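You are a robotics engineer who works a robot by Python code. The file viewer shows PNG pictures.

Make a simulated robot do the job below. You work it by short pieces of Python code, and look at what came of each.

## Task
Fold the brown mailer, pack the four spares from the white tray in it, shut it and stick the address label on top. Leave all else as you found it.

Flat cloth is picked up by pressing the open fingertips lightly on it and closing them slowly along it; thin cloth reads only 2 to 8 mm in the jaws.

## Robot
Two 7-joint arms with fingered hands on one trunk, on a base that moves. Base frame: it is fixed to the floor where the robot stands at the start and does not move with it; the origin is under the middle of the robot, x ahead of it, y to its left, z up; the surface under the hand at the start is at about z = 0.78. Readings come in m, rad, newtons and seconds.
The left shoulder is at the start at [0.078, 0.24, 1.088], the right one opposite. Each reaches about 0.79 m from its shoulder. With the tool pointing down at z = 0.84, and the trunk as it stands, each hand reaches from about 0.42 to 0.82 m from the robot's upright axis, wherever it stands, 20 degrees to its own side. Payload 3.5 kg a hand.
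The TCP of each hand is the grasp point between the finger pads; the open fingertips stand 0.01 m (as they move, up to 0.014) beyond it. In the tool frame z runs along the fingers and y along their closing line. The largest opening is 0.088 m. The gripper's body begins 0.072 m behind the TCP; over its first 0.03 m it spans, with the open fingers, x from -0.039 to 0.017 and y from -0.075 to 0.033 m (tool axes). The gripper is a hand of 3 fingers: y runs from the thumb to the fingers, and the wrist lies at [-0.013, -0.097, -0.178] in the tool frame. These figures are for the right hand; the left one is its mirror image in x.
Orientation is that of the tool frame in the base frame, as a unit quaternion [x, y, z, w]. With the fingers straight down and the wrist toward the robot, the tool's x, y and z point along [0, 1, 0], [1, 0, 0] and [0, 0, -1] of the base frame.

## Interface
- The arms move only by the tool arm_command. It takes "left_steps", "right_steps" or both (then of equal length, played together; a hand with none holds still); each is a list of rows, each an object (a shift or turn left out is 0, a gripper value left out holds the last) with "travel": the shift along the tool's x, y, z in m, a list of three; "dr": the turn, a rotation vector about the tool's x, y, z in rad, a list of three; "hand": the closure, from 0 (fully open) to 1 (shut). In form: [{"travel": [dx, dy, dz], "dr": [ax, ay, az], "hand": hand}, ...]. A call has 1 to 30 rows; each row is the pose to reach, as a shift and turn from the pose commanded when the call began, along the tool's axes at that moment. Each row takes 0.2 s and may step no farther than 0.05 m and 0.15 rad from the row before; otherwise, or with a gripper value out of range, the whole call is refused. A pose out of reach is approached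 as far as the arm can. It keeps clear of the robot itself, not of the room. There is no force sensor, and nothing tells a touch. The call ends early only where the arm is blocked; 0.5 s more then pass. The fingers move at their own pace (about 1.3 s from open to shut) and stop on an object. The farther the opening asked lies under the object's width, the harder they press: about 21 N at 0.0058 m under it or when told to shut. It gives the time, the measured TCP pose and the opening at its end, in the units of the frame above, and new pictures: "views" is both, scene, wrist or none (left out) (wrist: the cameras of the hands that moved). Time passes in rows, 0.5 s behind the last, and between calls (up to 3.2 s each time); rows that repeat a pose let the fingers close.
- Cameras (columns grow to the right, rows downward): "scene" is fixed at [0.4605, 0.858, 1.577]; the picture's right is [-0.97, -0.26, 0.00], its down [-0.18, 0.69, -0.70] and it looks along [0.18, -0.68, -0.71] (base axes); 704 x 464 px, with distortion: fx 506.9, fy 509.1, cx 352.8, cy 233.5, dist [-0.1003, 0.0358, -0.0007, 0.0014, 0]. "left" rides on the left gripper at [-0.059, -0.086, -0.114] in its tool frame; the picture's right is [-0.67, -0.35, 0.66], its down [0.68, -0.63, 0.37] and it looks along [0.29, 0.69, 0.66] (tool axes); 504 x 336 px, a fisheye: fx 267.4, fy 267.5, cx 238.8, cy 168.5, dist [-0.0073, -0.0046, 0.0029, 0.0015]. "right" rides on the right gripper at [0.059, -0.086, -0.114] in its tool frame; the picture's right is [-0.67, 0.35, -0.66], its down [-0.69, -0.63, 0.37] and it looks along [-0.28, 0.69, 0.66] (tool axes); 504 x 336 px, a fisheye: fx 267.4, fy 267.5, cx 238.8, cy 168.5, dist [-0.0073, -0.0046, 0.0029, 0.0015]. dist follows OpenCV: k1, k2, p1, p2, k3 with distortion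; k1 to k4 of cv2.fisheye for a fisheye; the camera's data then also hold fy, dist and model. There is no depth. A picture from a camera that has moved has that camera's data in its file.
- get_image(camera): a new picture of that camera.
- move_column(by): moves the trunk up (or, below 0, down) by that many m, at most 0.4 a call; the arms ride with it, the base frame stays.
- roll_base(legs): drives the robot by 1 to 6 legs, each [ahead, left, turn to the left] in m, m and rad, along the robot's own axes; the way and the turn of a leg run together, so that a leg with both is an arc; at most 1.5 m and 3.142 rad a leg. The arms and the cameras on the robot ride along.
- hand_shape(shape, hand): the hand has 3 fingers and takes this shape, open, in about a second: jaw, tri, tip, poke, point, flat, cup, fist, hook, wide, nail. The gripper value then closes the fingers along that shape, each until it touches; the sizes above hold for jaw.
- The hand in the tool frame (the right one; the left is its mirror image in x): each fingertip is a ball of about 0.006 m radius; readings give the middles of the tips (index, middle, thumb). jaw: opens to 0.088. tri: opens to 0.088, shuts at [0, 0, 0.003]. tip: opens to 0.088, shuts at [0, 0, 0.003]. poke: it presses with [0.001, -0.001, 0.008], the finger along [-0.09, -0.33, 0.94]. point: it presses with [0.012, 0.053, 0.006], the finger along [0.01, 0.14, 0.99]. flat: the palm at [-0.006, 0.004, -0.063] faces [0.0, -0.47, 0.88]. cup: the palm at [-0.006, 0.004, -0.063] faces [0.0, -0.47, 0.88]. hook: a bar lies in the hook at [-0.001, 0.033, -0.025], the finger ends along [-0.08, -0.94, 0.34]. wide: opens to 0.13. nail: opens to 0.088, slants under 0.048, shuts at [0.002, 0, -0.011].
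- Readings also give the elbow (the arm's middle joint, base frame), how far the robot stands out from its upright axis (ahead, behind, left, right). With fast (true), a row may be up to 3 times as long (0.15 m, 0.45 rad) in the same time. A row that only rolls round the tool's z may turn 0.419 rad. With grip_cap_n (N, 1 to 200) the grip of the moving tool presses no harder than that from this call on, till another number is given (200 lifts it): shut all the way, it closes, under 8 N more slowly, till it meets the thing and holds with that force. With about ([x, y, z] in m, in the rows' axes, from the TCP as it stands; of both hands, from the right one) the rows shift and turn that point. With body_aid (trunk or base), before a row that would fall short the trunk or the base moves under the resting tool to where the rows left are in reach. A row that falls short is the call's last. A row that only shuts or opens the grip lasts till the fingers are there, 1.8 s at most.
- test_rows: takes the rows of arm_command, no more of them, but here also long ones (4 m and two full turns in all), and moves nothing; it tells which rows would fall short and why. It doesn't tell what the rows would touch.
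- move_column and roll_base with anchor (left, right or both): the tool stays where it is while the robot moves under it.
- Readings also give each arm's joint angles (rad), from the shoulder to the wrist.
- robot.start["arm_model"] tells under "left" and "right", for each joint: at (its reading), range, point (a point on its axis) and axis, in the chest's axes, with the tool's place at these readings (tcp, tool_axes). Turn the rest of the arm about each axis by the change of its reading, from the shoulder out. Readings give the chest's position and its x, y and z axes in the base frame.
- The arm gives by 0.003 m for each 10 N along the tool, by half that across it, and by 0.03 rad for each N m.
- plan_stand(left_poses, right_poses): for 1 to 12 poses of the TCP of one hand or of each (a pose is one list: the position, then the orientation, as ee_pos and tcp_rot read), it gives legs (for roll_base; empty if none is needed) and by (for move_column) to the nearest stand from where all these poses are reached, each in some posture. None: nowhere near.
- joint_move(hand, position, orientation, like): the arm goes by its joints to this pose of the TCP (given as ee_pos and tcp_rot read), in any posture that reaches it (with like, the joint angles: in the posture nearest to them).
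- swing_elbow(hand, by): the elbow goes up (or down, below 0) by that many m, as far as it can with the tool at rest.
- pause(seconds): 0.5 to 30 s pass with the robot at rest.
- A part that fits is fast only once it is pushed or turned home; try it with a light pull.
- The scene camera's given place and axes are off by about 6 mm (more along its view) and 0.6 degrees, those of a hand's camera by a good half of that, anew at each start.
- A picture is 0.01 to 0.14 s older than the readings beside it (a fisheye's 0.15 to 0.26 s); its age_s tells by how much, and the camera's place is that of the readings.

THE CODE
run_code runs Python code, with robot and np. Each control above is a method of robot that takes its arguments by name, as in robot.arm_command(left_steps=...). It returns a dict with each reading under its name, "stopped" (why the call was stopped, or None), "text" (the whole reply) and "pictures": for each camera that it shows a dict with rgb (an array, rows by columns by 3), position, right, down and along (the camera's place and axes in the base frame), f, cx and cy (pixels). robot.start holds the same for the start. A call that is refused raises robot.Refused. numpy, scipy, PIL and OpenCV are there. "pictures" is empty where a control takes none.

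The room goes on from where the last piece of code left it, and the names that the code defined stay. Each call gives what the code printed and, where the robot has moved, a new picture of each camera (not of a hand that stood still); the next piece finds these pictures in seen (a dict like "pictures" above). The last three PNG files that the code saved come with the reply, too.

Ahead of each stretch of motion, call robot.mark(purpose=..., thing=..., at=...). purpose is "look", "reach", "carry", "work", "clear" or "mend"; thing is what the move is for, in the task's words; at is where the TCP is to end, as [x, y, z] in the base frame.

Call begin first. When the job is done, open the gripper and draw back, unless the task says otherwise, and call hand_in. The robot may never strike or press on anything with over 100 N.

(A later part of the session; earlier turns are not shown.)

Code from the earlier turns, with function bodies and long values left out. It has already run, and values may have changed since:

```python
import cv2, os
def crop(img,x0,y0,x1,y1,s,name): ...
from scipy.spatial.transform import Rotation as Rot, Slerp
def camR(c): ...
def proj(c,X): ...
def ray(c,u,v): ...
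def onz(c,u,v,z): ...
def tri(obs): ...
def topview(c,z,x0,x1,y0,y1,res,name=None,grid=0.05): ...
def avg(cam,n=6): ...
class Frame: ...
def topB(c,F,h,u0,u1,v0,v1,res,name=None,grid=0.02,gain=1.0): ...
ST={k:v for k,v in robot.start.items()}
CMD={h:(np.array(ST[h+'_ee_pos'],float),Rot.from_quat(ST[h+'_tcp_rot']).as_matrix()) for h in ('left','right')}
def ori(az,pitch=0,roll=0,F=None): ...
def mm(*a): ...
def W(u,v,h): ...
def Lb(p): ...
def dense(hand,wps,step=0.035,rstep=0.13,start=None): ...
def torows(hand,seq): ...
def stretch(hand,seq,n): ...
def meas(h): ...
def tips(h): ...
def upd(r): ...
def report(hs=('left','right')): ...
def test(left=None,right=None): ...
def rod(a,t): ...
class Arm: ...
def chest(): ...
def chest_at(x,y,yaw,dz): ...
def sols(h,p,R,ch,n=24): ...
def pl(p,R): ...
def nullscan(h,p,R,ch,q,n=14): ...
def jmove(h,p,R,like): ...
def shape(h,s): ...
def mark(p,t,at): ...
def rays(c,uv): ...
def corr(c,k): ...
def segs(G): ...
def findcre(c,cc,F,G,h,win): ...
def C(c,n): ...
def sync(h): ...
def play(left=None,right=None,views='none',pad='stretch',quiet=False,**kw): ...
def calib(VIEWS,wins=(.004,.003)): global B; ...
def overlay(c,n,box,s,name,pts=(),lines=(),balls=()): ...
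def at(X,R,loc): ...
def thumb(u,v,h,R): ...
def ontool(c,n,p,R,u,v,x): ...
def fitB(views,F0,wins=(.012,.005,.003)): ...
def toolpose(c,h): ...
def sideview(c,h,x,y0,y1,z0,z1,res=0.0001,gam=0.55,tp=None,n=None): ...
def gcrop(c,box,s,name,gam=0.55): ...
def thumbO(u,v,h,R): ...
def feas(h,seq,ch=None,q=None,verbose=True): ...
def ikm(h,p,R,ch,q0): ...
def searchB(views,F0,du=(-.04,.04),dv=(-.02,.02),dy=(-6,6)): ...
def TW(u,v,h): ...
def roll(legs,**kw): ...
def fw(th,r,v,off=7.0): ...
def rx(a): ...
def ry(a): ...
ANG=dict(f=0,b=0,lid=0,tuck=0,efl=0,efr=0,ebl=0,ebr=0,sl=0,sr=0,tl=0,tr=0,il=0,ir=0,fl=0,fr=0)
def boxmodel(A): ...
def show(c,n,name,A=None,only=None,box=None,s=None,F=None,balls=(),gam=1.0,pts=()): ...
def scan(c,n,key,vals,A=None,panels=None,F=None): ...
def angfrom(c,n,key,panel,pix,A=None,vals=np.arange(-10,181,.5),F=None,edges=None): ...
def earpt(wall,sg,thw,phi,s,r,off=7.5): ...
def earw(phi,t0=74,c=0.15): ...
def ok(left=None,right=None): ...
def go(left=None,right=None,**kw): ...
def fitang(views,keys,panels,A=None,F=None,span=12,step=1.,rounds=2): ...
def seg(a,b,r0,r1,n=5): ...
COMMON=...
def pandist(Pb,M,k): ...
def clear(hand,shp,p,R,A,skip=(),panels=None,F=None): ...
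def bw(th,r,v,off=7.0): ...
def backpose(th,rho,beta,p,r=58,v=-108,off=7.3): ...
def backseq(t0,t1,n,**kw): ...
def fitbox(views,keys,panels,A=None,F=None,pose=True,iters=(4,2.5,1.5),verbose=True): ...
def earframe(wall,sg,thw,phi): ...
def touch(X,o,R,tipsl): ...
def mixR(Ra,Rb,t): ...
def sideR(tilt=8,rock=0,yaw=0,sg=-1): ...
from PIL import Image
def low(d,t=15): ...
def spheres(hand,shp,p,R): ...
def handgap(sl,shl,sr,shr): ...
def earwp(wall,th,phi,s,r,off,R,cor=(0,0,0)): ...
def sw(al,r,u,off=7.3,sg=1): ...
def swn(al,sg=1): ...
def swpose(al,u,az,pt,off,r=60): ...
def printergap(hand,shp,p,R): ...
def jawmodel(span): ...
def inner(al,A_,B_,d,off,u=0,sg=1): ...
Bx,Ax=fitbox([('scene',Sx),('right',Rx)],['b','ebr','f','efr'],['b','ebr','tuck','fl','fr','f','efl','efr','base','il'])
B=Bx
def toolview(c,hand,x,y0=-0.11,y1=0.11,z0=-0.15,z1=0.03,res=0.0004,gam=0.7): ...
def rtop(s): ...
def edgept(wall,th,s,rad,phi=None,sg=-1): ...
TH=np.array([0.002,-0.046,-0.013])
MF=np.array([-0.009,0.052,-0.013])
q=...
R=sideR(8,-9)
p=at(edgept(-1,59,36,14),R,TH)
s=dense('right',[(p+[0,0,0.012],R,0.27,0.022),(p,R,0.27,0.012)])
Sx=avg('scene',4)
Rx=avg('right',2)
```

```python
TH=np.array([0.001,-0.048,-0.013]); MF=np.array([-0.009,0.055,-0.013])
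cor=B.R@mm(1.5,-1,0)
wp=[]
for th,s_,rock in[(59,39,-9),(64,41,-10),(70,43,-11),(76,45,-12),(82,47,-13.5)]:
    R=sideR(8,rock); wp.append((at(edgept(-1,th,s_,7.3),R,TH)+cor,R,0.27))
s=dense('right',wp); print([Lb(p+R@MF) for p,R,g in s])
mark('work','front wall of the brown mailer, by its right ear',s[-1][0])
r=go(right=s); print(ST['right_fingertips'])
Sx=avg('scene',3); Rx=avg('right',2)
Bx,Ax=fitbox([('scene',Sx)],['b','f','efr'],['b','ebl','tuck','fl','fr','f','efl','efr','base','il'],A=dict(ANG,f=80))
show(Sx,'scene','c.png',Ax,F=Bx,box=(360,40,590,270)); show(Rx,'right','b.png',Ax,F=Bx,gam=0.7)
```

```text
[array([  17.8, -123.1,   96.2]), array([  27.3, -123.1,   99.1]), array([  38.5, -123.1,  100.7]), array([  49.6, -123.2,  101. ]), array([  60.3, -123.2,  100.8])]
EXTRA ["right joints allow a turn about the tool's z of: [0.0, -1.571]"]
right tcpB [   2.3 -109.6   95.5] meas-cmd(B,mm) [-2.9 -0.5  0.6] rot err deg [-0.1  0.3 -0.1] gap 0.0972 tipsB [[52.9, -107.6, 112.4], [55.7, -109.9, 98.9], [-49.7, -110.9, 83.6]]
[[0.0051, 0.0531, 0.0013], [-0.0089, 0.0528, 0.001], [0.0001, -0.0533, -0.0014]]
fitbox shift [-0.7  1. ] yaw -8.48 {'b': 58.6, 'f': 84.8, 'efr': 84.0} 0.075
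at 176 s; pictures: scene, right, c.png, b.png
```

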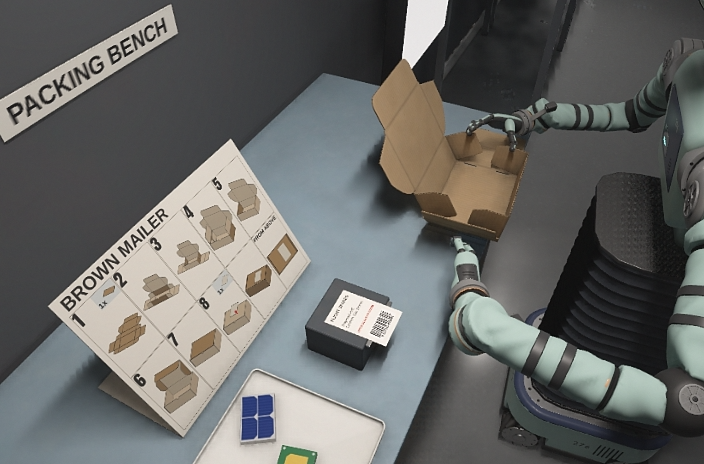

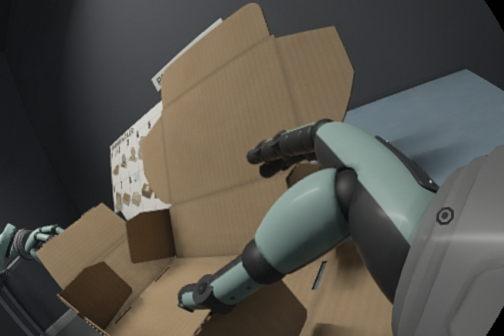

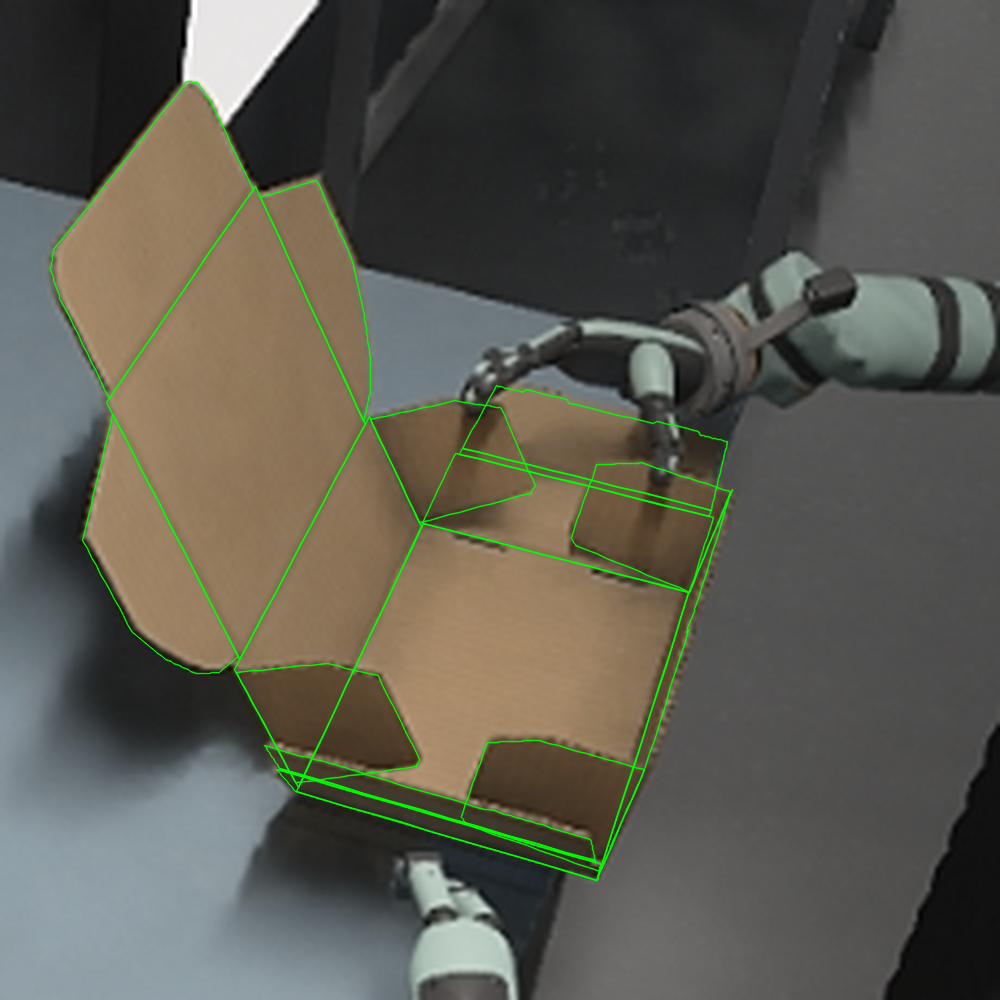

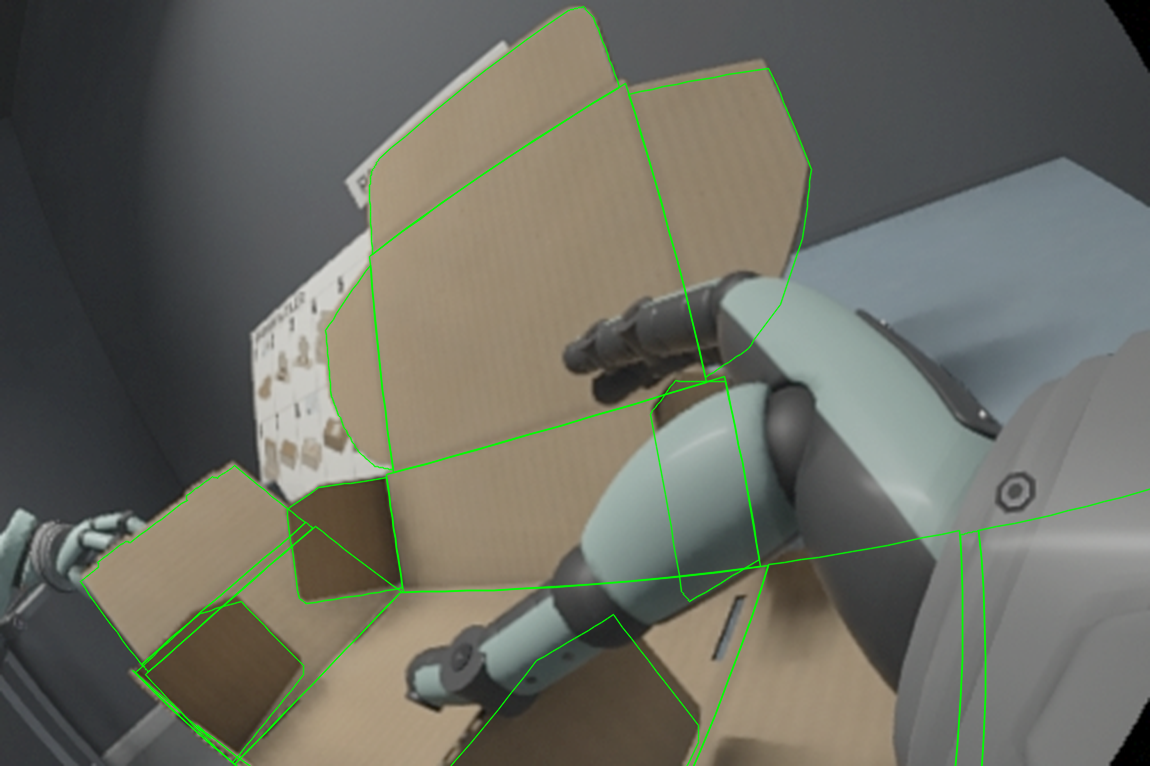

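```python
B=Frame(*((B.o+Bx.o)/2),(B.yaw+Bx.yaw)/2); ANG.update(f=74,efr=87,b=59)
cor=B.R@mm(2,-0.5,0)
wp=[(at(W(64,-122,101),sideR(8,-6),MF),sideR(8,-6),0.27),(at(W(82,-122,99.5),sideR(8,-1),MF)+cor,sideR(8,-1),0.27),(at(edgept(1,59,36,10),sideR(8,1),MF)+cor,sideR(8,1),0.27)]
for th,s_,rock in[(60,38,1),(65,40,1),(71,42,2),(77,44,3),(83,45.5,3.5),(87,46.5,4),(90,47.5,4)]:
    R=sideR(8,rock); wp.append((at(edgept(1,th,s_,6.5),R,MF)+cor,R,0.27))
s=dense('right',wp); print([(Lb(p+R@MF)[[0,2]].tolist(),Lb(p+R@TH)[[0,2]].tolist()) for p,R,g in s])
mark('work','back wall of the brown mailer, by its right ear',s[-1][0])
r=go(right=s); print(ST['right_fingertips'])
Sx=avg('scene',3); Rx=avg('right',2)
Bx,Ax=fitbox([('scene',Sx)],['b','f','efr','ebr','lid'],['b','ebl','tuck','fl','fr','f','efl','efr','ebr','base','il'],A=dict(ANG,f=74,b=88))
show(Sx,'scene','c.png',Ax,F=Bx,box=(360,20,590,270)); show(Rx,'right','b.png',Ax,F=Bx,gam=0.7)
```

```text
[([62.6, 100.9], [-40.6, 93.2]), ([64.0, 101.0], [-39.5, 100.1]), ([84.0, 99.5], [-19.2, 107.6]), ([93.2, 90.8], [-9.7, 102.5]), ([88.0, 88.8], [-14.8, 100.5]), ([78.5, 89.8], [-24.3, 101.5]), ([67.3, 89.5], [-35.3, 103.0]), ([56.1, 87.9], [-46.2, 103.2]), ([45.7, 84.9], [-56.5, 101.0]), ([38.9, 82.2], [-63.2, 99.2]), ([33.7, 79.8], [-68.3, 96.8])]
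EXTRA ["right joints allow a turn about the tool's z of: [2.269, 0.0]"]
right tcpB [ -23.2 -108.7   90.9] meas-cmd(B,mm) [-2.6  1.   0.2] rot err deg [ 0.1 -0.1 -0. ] gap 0.0928 tipsB [[30.1, -106.7, 92.2], [28.9, -107.5, 78.3], [-77.4, -107.8, 94.6]]
[[0.0051, 0.0531, 0.0013], [-0.0088, 0.0529, 0.0024], [0.0002, -0.0543, 0.0008]]
fitbox shift [-1.6  0.4] yaw -9.36 {'b': 92.2, 'f': 74.4, 'efr': 83.7, 'ebr': 81.3, 'lid': -1.8} 0.071
at 179 s; pictures: scene, right, c.png, b.png
```

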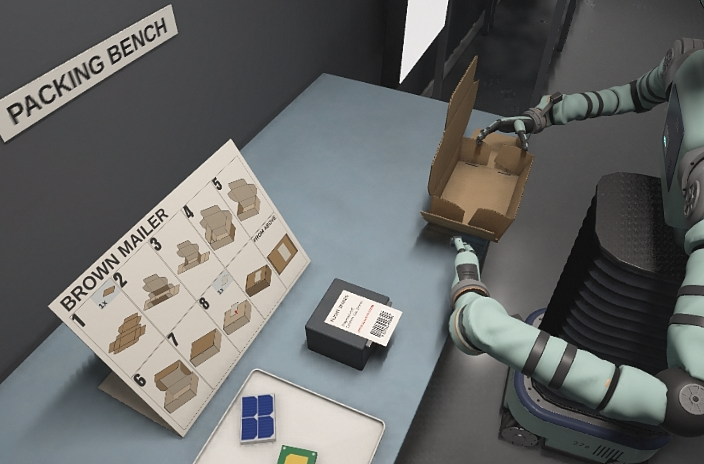

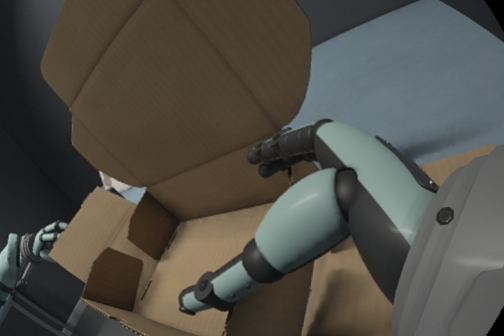

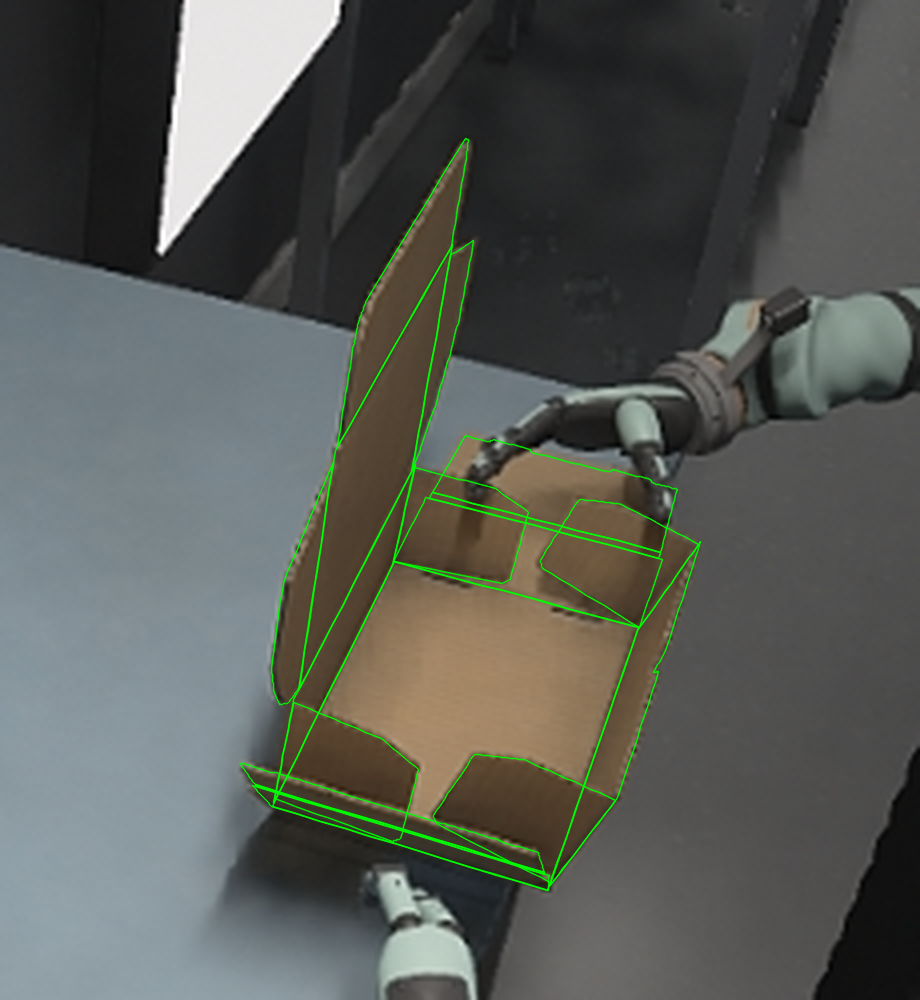

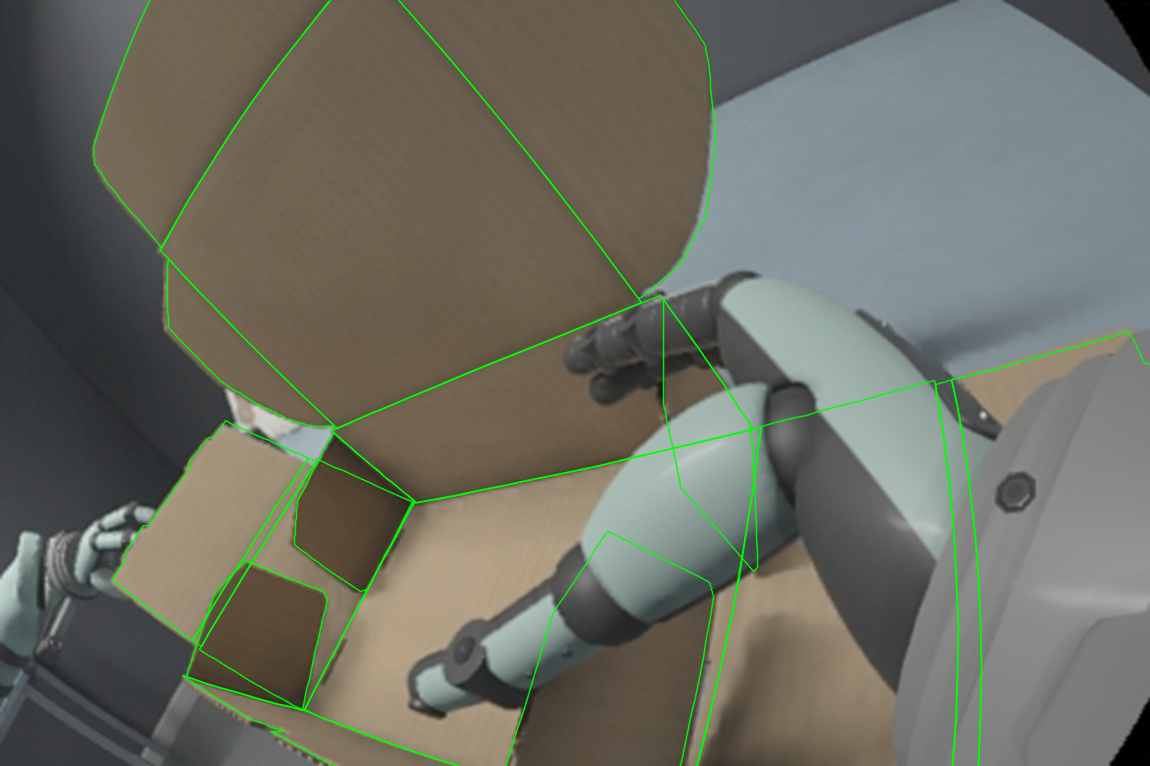

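```python
B=Bx; ANG.update(f=74.4,efr=84,ebr=83,b=91.5,lid=-1)
def MFc(c): return np.array([-0.009,0.055-(c-0.27)/0.33*0.0175,-0.013])
def THc(c): return np.array([0.001,-0.048+(c-0.27)/0.33*0.017,-0.013])
pf0=B.l(CMD['right'][0]+CMD['right'][1]@MF)*1000; print(pf0, B.l(meas('right')[0]+meas('right')[1]@MF)*1000)
from scipy.optimize import brentq
wp=[]; du=-2.5   # the arm ends this far from its aim
for k,(c,s_,extra) in enumerate([(0.27,None,5),(0.315,38,0),(0.37,39.5,0),(0.425,41,0),(0.48,42.5,0),(0.53,44,0),(0.575,45.5,0)]):
    t=k/6; pf=pf0+np.array([3.2*t,1.5*t,2.2*t]); span=(MFc(c)-THc(c))[1]*1000
    ut=pf[0]+du-span
    if s_ is None: th=74.4; ht=91.5+extra
    else:
        th=brentq(lambda a:B.l(edgept(-1,a,s_,8.3))[0]*1000-ut,50,100); ht=B.l(edgept(-1,th,s_,8.3))[2]*1000
    rock=brentq(lambda a:(sideR(8,a)@(THc(c)-MFc(c)))[2]*1000+pf[2]-ht,-30,30); R=sideR(8,rock)
    wp.append((at(W(*pf),R,MFc(c)),R,c)); print(c,round(th,1),round(rock,1),Lb(wp[-1][0]+R@THc(c)),Lb(wp[-1][0]))
```

```text
[  37.4466 -123.6045   79.7745] [  34.8696 -122.6601   80.1002]
0.27 74.4 3.8 [ -64.7 -122.2   96.5] [ -17.  -109.5   90.5]
0.315 75.5 -0.5 [ -60.4 -122.    89.2] [ -14.7 -109.2   86.8]
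0.37 78.7 -1.3 [ -54.2 -121.7   88.3] [ -11.3 -109.    86.5]
0.425 81.8 -2.5 [ -48.1 -121.5   87.1] [  -8.  -108.7   86. ]
0.48 85.1 -4.1 [ -42.  -121.2   85.3] [  -4.7 -108.5   85.2]
0.53 88.0 -6.1 [ -36.3 -121.    83.3] [  -1.6 -108.2   84.3]
0.575 90.6 -8.5 [ -31.1 -120.7   81.2] [   1.2 -108.    83.2]
at 179 s; pictures: none, as the robot has not moved
```

```python
wp=[]
L_=[(0.27,None,4),(0.315,38.5,0),(0.37,40,0),(0.425,41.7,0),(0.48,43.4,0),(0.53,45,0)]
for k,(c,s_,extra) in enumerate(L_):
    t=k/5; pf=pf0+np.array([4.3*t,1.8*t,2.2*t]); span=(MFc(c)-THc(c))[1]*1000
    ut=pf[0]+du-span
    if s_ is None: th=74.4; ht=91.5+extra
    else:
        th=brentq(lambda a:B.l(edgept(-1,a,s_,8.3))[0]*1000-ut,50,100); ht=B.l(edgept(-1,th,s_,8.3))[2]*1000
    rock=brentq(lambda a:(sideR(8,a)@(THc(c)-MFc(c)))[2]*1000+pf[2]-ht,-30,30); R=sideR(8,rock)
    wp.append((at(W(*pf),R,MFc(c)),R,c))
s=dense('right',wp[1:]); print(len(s))
mark('work','front and back walls of the brown mailer, by their right ears',s[-1][0])
r=go(right=s); print(ST['right_fingertips'])
Sx=avg('scene',4); Rx=avg('right',2); Lx=avg('left',2)
Bx,Ax=fitbox([('scene',Sx)],['b','f','efr','ebr','lid','efl','ebl'],['b','ebl','tuck','fl','fr','f','efl','efr','ebr','base','il'],A=dict(ANG,f=88,b=89))
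show(Sx,'scene','c.png',Ax,F=Bx,box=(390,40,570,270)); show(Rx,'right','b.png',Ax,F=Bx,gam=0.7); show(Lx,'left','a.png',Ax,F=Bx,gam=0.7)
```

```text
5
EXTRA ["right joints allow a turn about the tool's z of: [0.0, -6.283]"]
right tcpB [  -3.1 -107.4   85.7] meas-cmd(B,mm) [-3.1  0.2  1.5] rot err deg [-0.1  0.2  0.1] gap 0.0776 tipsB [[31.9, -103.1, 93.7], [34.0, -105.5, 81.9], [-45.2, -106.0, 83.8]]
[[0.0045, 0.0357, 0.0036], [-0.0077, 0.0364, 0.003], [0.0031, -0.0421, 0.0011]]
fitbox shift [-3.7  0.4] yaw -10.55 {'b': 83.1, 'f': 76.6, 'efr': 107.3, 'ebr': 89.6, 'lid': -0.9, 'efl': 91.1, 'ebl': 91.0} 0.07
at 180 s; pictures: scene, right, c.png, b.png, a.png
```

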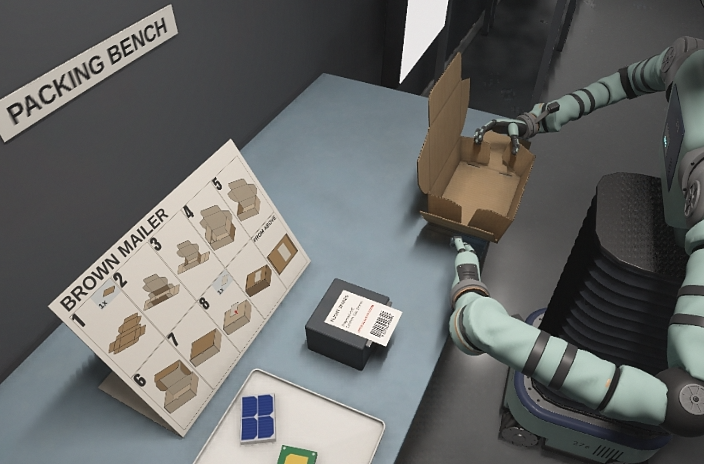

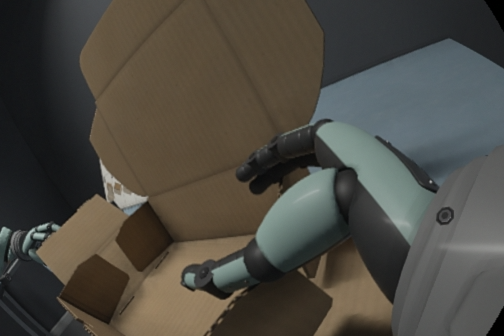

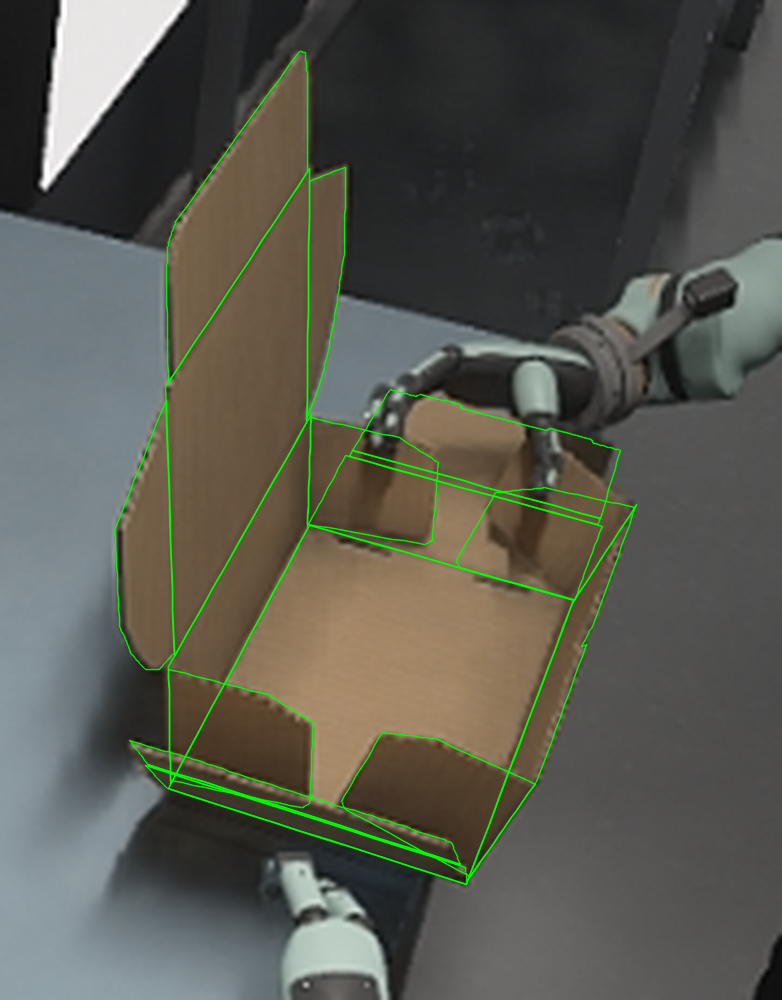

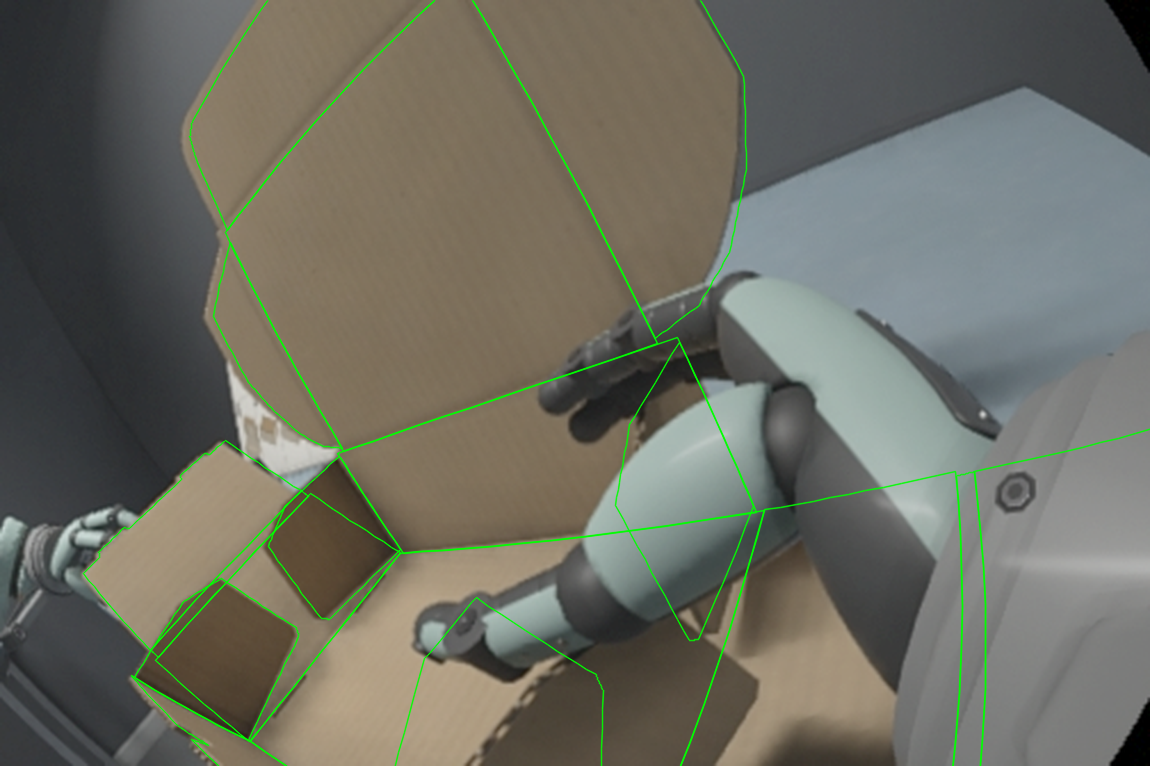

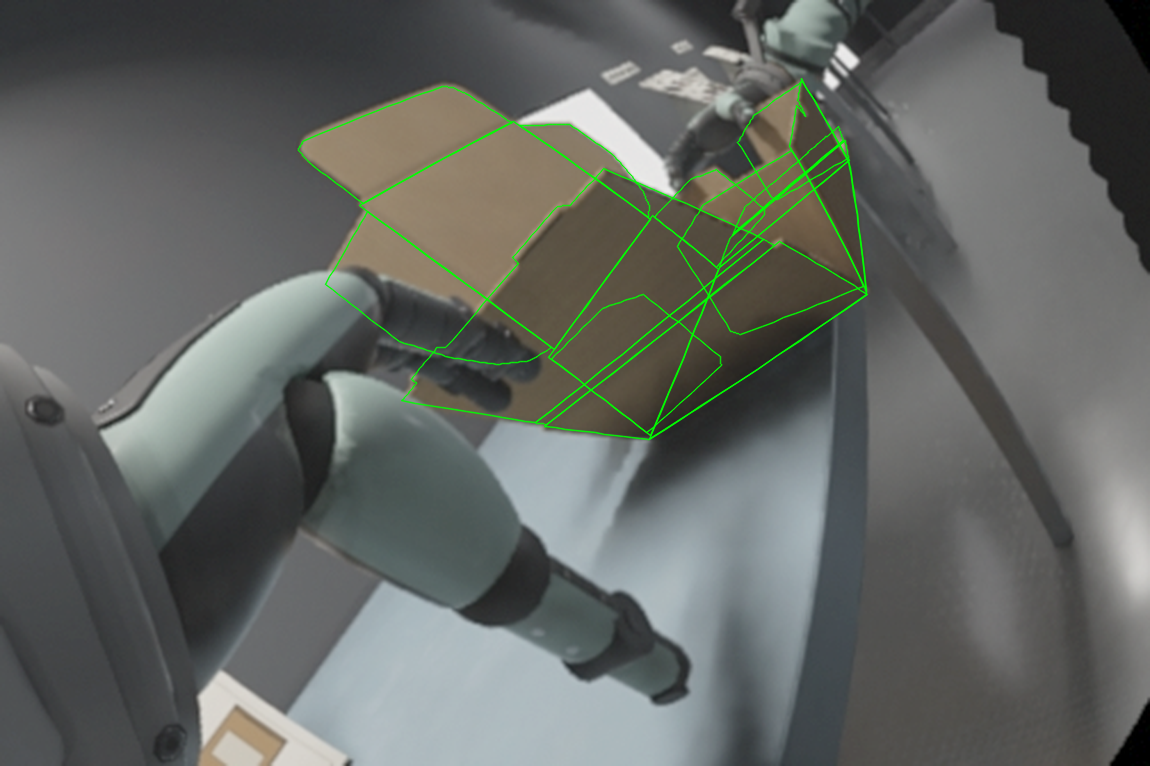

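```python
r=robot.get_image(camera='right'); print(r['text'])
B=Bx; Sx=avg('scene',6); Rx=avg('right',3)
Bx,Ax=fitbox([('scene',Sx)],['b','f','efr','ebr'],['b','ebl','tuck','fl','fr','f','efl','efr','ebr','base','il'],A=dict(Ax,efr=60))
_,Ay=fitbox([('right',Rx),('scene',Sx)],['efr'],['efr'],A=dict(Ax,efr=60),F=Bx,pose=False)
show(Sx,'scene','c.png',Ay,F=Bx,box=(450,90,560,190),only=['efr','ebr','f','base']); show(Rx,'right','b.png',Ay,F=Bx,gam=0.7,only=['efr','ebr','f','base'])
Image.fromarray(np.hstack([toolview(C(Sx,'scene'),'right',0.003),toolview(C(Rx,'right'),'right',0.003)])).save('a.png')
```

```text
taken
fitbox shift [0.1 0.3] yaw -10.53 {'b': 83.1, 'f': 76.6, 'efr': 66.2, 'ebr': 84.4} 0.071
fitbox shift [-0.7  4. ] yaw -10.53 {'efr': 65.3} 0.084
at 180 s; pictures: c.png, b.png, a.png
```

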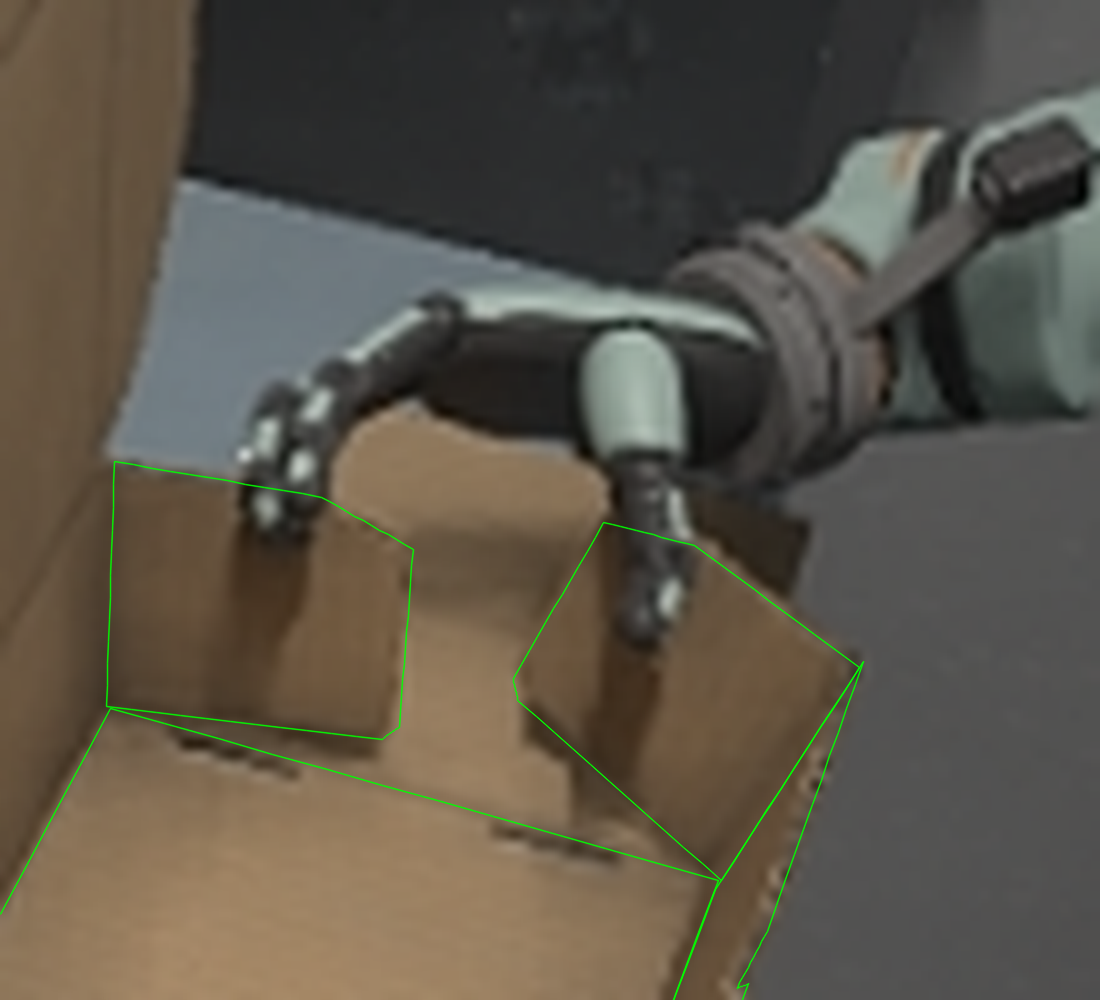

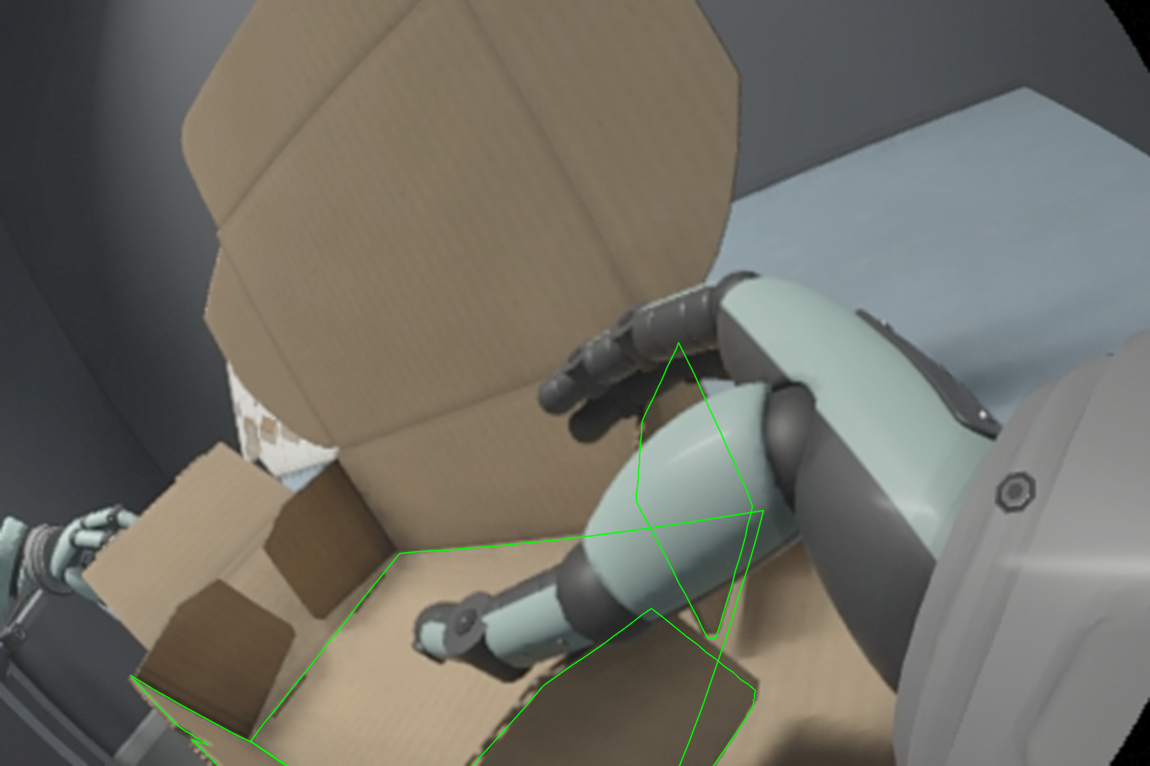

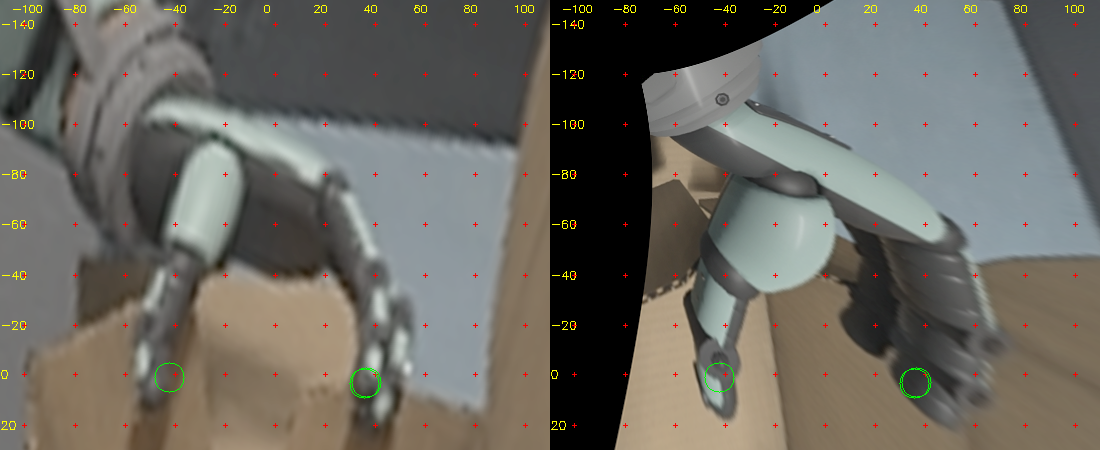

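```python
Lx=avg('left',8); Rx=avg('right',6); Sx=avg('scene',10)
def zoom(c,box,s,gam=0.6):
    im=c['rgb'][box[1]:box[3],box[0]:box[2]].astype(float); im=(255*(im/255)**gam).astype(np.uint8)
    return np.array(Image.fromarray(im).resize((int(im.shape[1]*s),int(im.shape[0]*s)),Image.BICUBIC))
Image.fromarray(zoom(Lx,(280,10,380,100),10)).save('a.png')
Image.fromarray(zoom(Rx,(170,200,350,336),6,0.5)).save('b.png')
Image.fromarray(zoom(Sx,(485,115,545,175),16)).save('c.png')
print(ST['text'])
```

```text
clock: 180.0
left_ee_pos: [0.433, 0.2105, 0.853]
left_tcp_rot: [0.941, 0.137, 0.044, 0.305]
left_finger_gap: 0.0831
left_shape: jaw
left_fingertips: [[-0.0055, 0.0485, 0.0019], [0.0096, 0.0502, 0.0032], [0.0007, -0.0502, 0.001]]
left_joint angles: [0.124, 1.134, 0.003, 1.772, 2.656, -1.175, -1.051]
left_elbow: [0.1135, 0.4529, 0.9563]
right_ee_pos: [0.3982, -0.1939, 0.8649]
right_tcp_rot: [0.55, 0.517, 0.526, -0.391]
right_finger_gap: 0.0776
right_shape: wide
right_fingertips: [[0.0045, 0.0357, 0.0036], [-0.0077, 0.0364, 0.003], [0.0031, -0.0421, 0.0011]]
right_joint angles: [0.304, 1.0, -0.616, 2.107, 1.292, 0.049, 0.899]
right_elbow: [0.0541, -0.5382, 0.9102]
right joints allow a turn about the tool's z of: [0.0, -6.283]
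trunk travel left (down, up): [-0.174, 0.281]
robot x, y, heading: [-0.0395, -0.0467, -0.094]
stands out: [0.507, 0.257, 0.581, 0.555]
chest position: [-0.0031, -0.0504, 1.093]
chest axes: [[0.9736, -0.0923, -0.2085], [0.0943, 0.9955, -0.0006], [0.2077, -0.0191, 0.978]]
at 180 s; pictures: a.png, b.png, c.png
```

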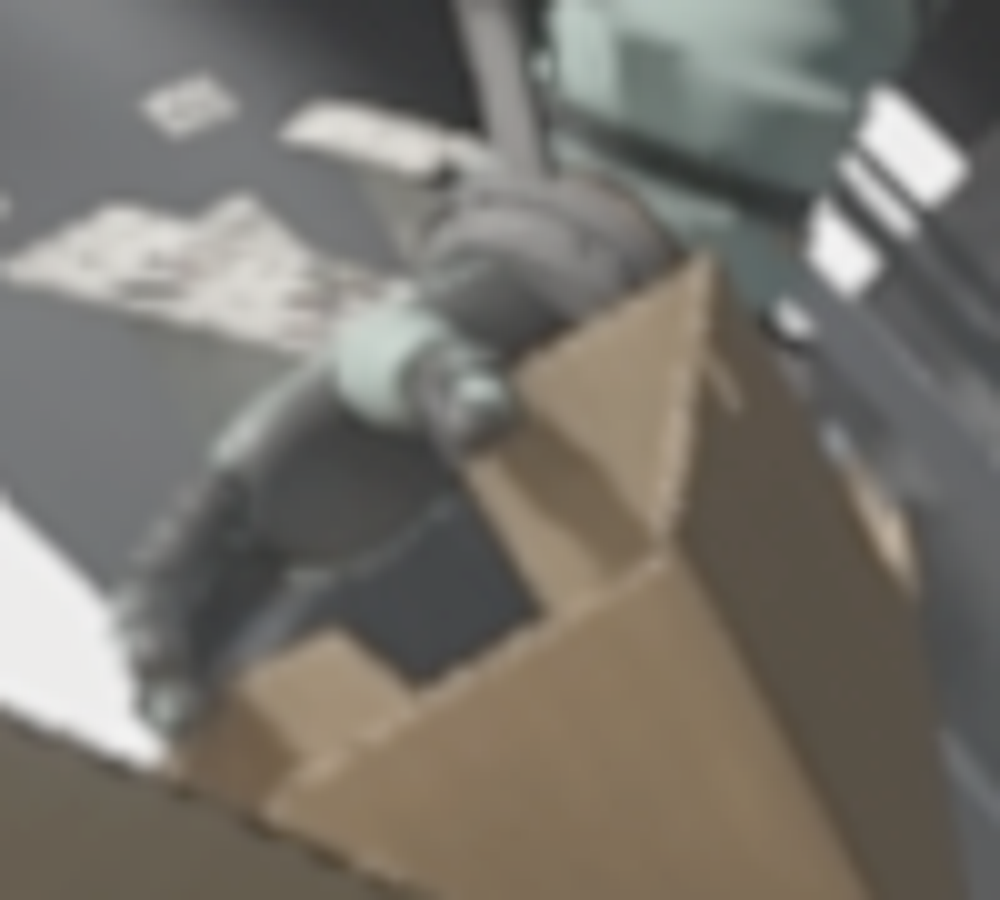

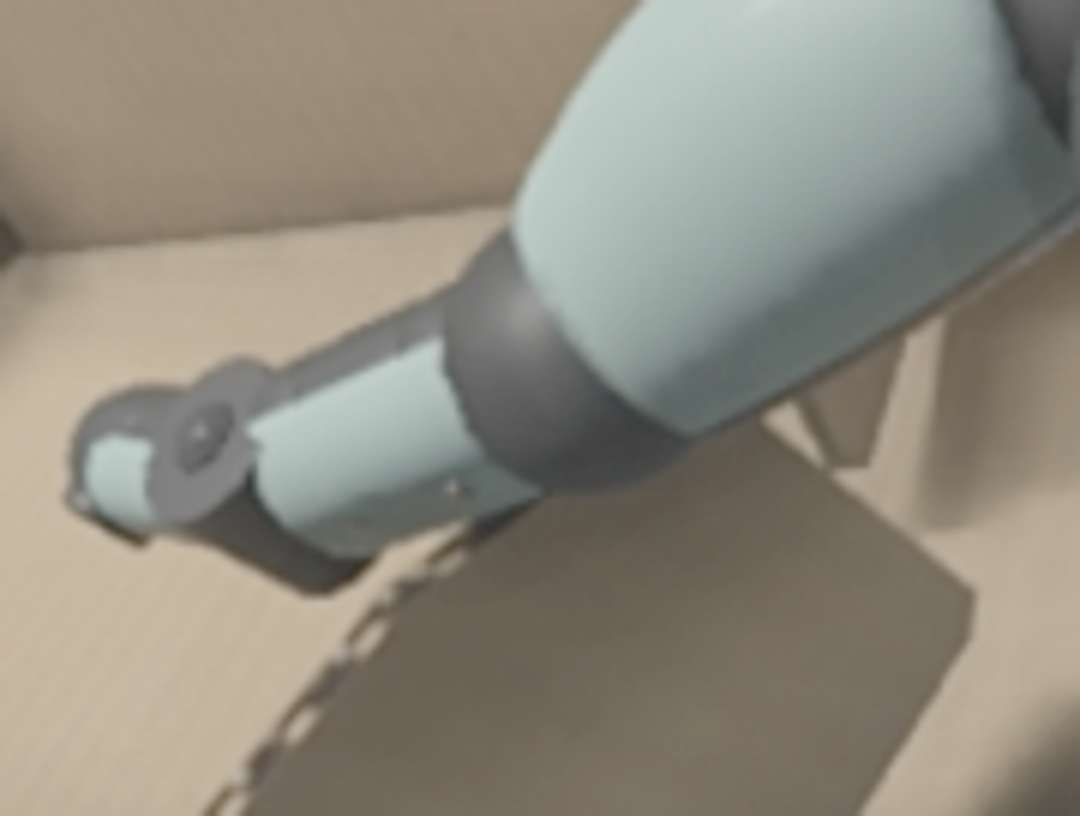

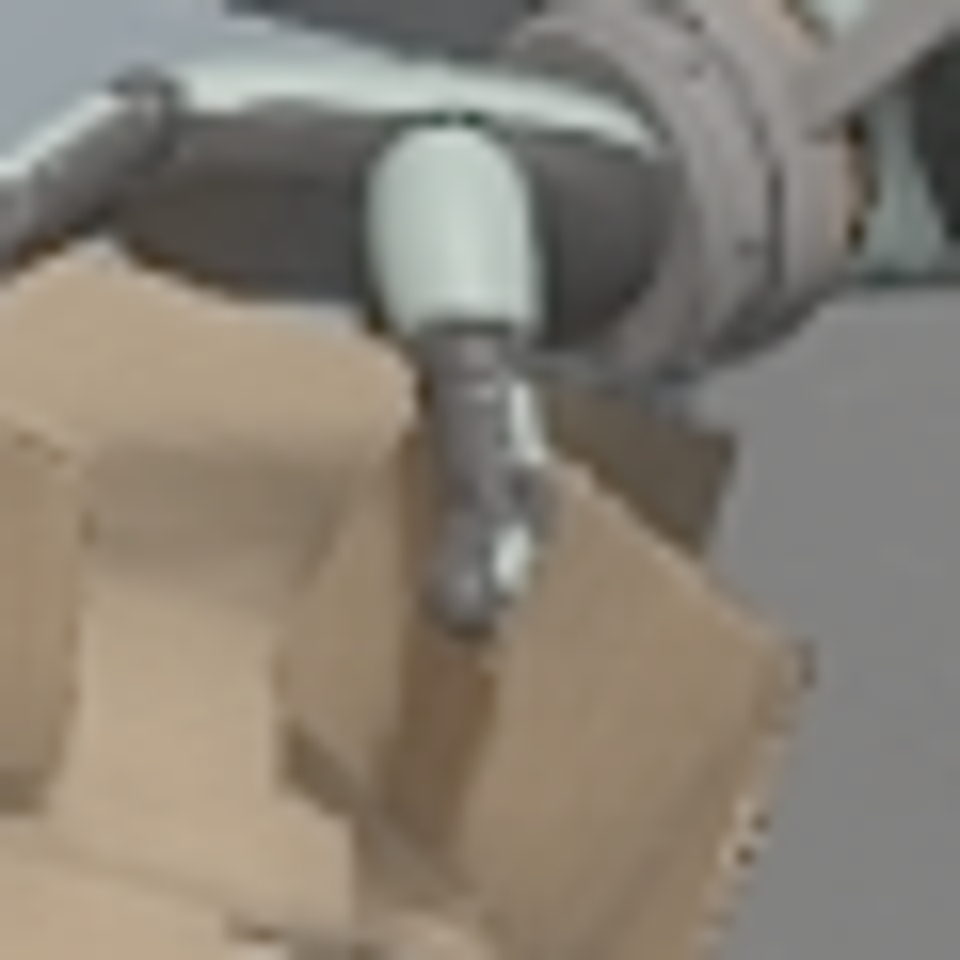

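```python
B=Bx; ANG.update(f=76.6,b=83,efr=65,ebr=84,efl=89,ebl=89,lid=-1)
def T2(c): return np.array([0.0,np.interp(c,[0,0.27,0.6],[-0.0395,-0.037,-0.0335]),-0.036])
def F2(c): return np.array([-0.009,np.interp(c,[0,0.27,0.53,0.65],[0.070,0.055,0.0415,0.035]),np.interp(c,[0,0.12,0.27,0.53,0.65],[-0.024,-0.018,-0.012,-0.010,-0.010])])
def apose(X,hf,yaw,tilt,c):
    rock=brentq(lambda a:(X+sideR(tilt,a,yaw)@(F2(c)-T2(c)))[2]-B.o[2]-hf/1000,-35,35); R=sideR(tilt,rock,yaw)
    return (X-R@T2(c),R,c)
p0,R0_=CMD['right']; X0=p0+R0_@T2(0.53); hf0=Lb(p0+R0_@F2(0.53))[2]; print(Lb(X0),Lb(p0+R0_@F2(0.53)), Rot.from_matrix(B.R.T@R0_@(B.R.T@sideR(0)).T).as_euler('ZYX',degrees=True))
wp=[]
for t in (0.25,0.5,0.75,1.0):
    wp.append(apose(X0+B.R@mm(5*t,27*t,-1.5*min(1,2*t)),hf0+1*t,1.2-9.2*t,8-5*t,0.53))
X1=wp[-1][0]+wp[-1][1]@T2(0.53); print(Lb(X1))
wp.append(apose(X1+B.R@mm(-4,0,9),95,-8,3,0.53))
wp.append(apose(X1+B.R@mm(-14,0,15),102,-7.5,2,0.45))
wp.append(apose(X1+B.R@mm(-28,-2,14),103,-7,2,0.25))
Xl=edgept(-1,75,36,13,phi=89)
wp.append(apose(Xl,101,-7,2,0.03)); wp.append(wp[-1])
s=dense('right',wp); s.append(s[-1]); feas('right',s); print(len(s),[(Lb(p+R@T2(g)).tolist(),Lb(p+R@F2(g)).tolist()) for p,R,g in s])
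print(low(clear('right',COMMON,*s[3][:2],ANG),40),low(clear('right',COMMON,*s[-1][:2],ANG),40))
mark('mend','front right ear of the brown mailer',s[-1][0])
r=go(right=s); print(ST['right_fingertips'])
Sx=avg('scene',4); Rx=avg('right',2)
Bx,Ax=fitbox([('scene',Sx)],['b','f','efr','ebr'],['b','ebl','tuck','fl','fr','f','efl','efr','ebr','base','il'],A=dict(ANG,f=75,b=69,efr=87,ebr=87))
show(Sx,'scene','c.png',Ax,F=Bx,box=(380,40,570,270)); show(Rx,'right','b.png',Ax,F=Bx,gam=0.7)
```

```text
[ -28.1 -144.6   85.2] [  48.1 -118.5   81.6] [ 1.1631 -6.6998 -8.    ]
[ -23.1 -117.6   83.7]
  err 0.0 mm margin (np.float64(0.32), np.int64(4)) q [ 0.04  0.59 -0.39  2.19  1.05 -0.16  0.93] elbow [-0.02 -0.45  0.83]
10 [([-26.8, -137.8, 84.5], [50.3, -114.6, 81.8]), ([-25.6, -131.1, 83.7], [52.4, -110.7, 82.1]), ([-24.3, -124.3, 83.7], [54.3, -106.8, 82.4]), ([-23.1, -117.6, 83.7], [56.2, -103.0, 82.6]), ([-27.1, -117.6, 92.7], [52.2, -103.0, 95.0]), ([-37.1, -117.6, 98.7], [46.8, -103.4, 102.0]), ([-51.1, -119.6, 97.7], [44.7, -108.3, 103.0]), ([-66.6, -120.6, 93.6], [41.9, -120.7, 101.0]), ([-66.6, -120.6, 93.6], [41.9, -120.7, 101.0]), ([-66.6, -120.6, 93.6], [41.9, -120.7, 101.0])]
{'palm': (4, 'efr'), 'flange': (29, 'efr'), 'wrist': (19, 'table')} {'palm': (10, 'efr')}
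EXTRA ["right joints allow a turn about the tool's z of: [1.571, 0.0]"]
right tcpB [-26.8 -88.3  98.6] meas-cmd(B,mm) [-3.2  1.3  0.2] rot err deg [-0.3 -0.2 -0.2] gap 0.126 tipsB [[37.3, -106.2, 114.7], [41.2, -105.7, 100.2], [-95.3, -91.1, 88.7]]
[[0.005, 0.0675, -0.01], [-0.0099, 0.0689, -0.0084], [0.0006, -0.0684, -0.0113]]
fitbox shift [ 1.1 -0.3] yaw -10.28 {'b': 71.7, 'f': 74.1, 'efr': 75.2, 'ebr': 83.7} 0.074
at 183 s; pictures: scene, right, c.png, b.png
```

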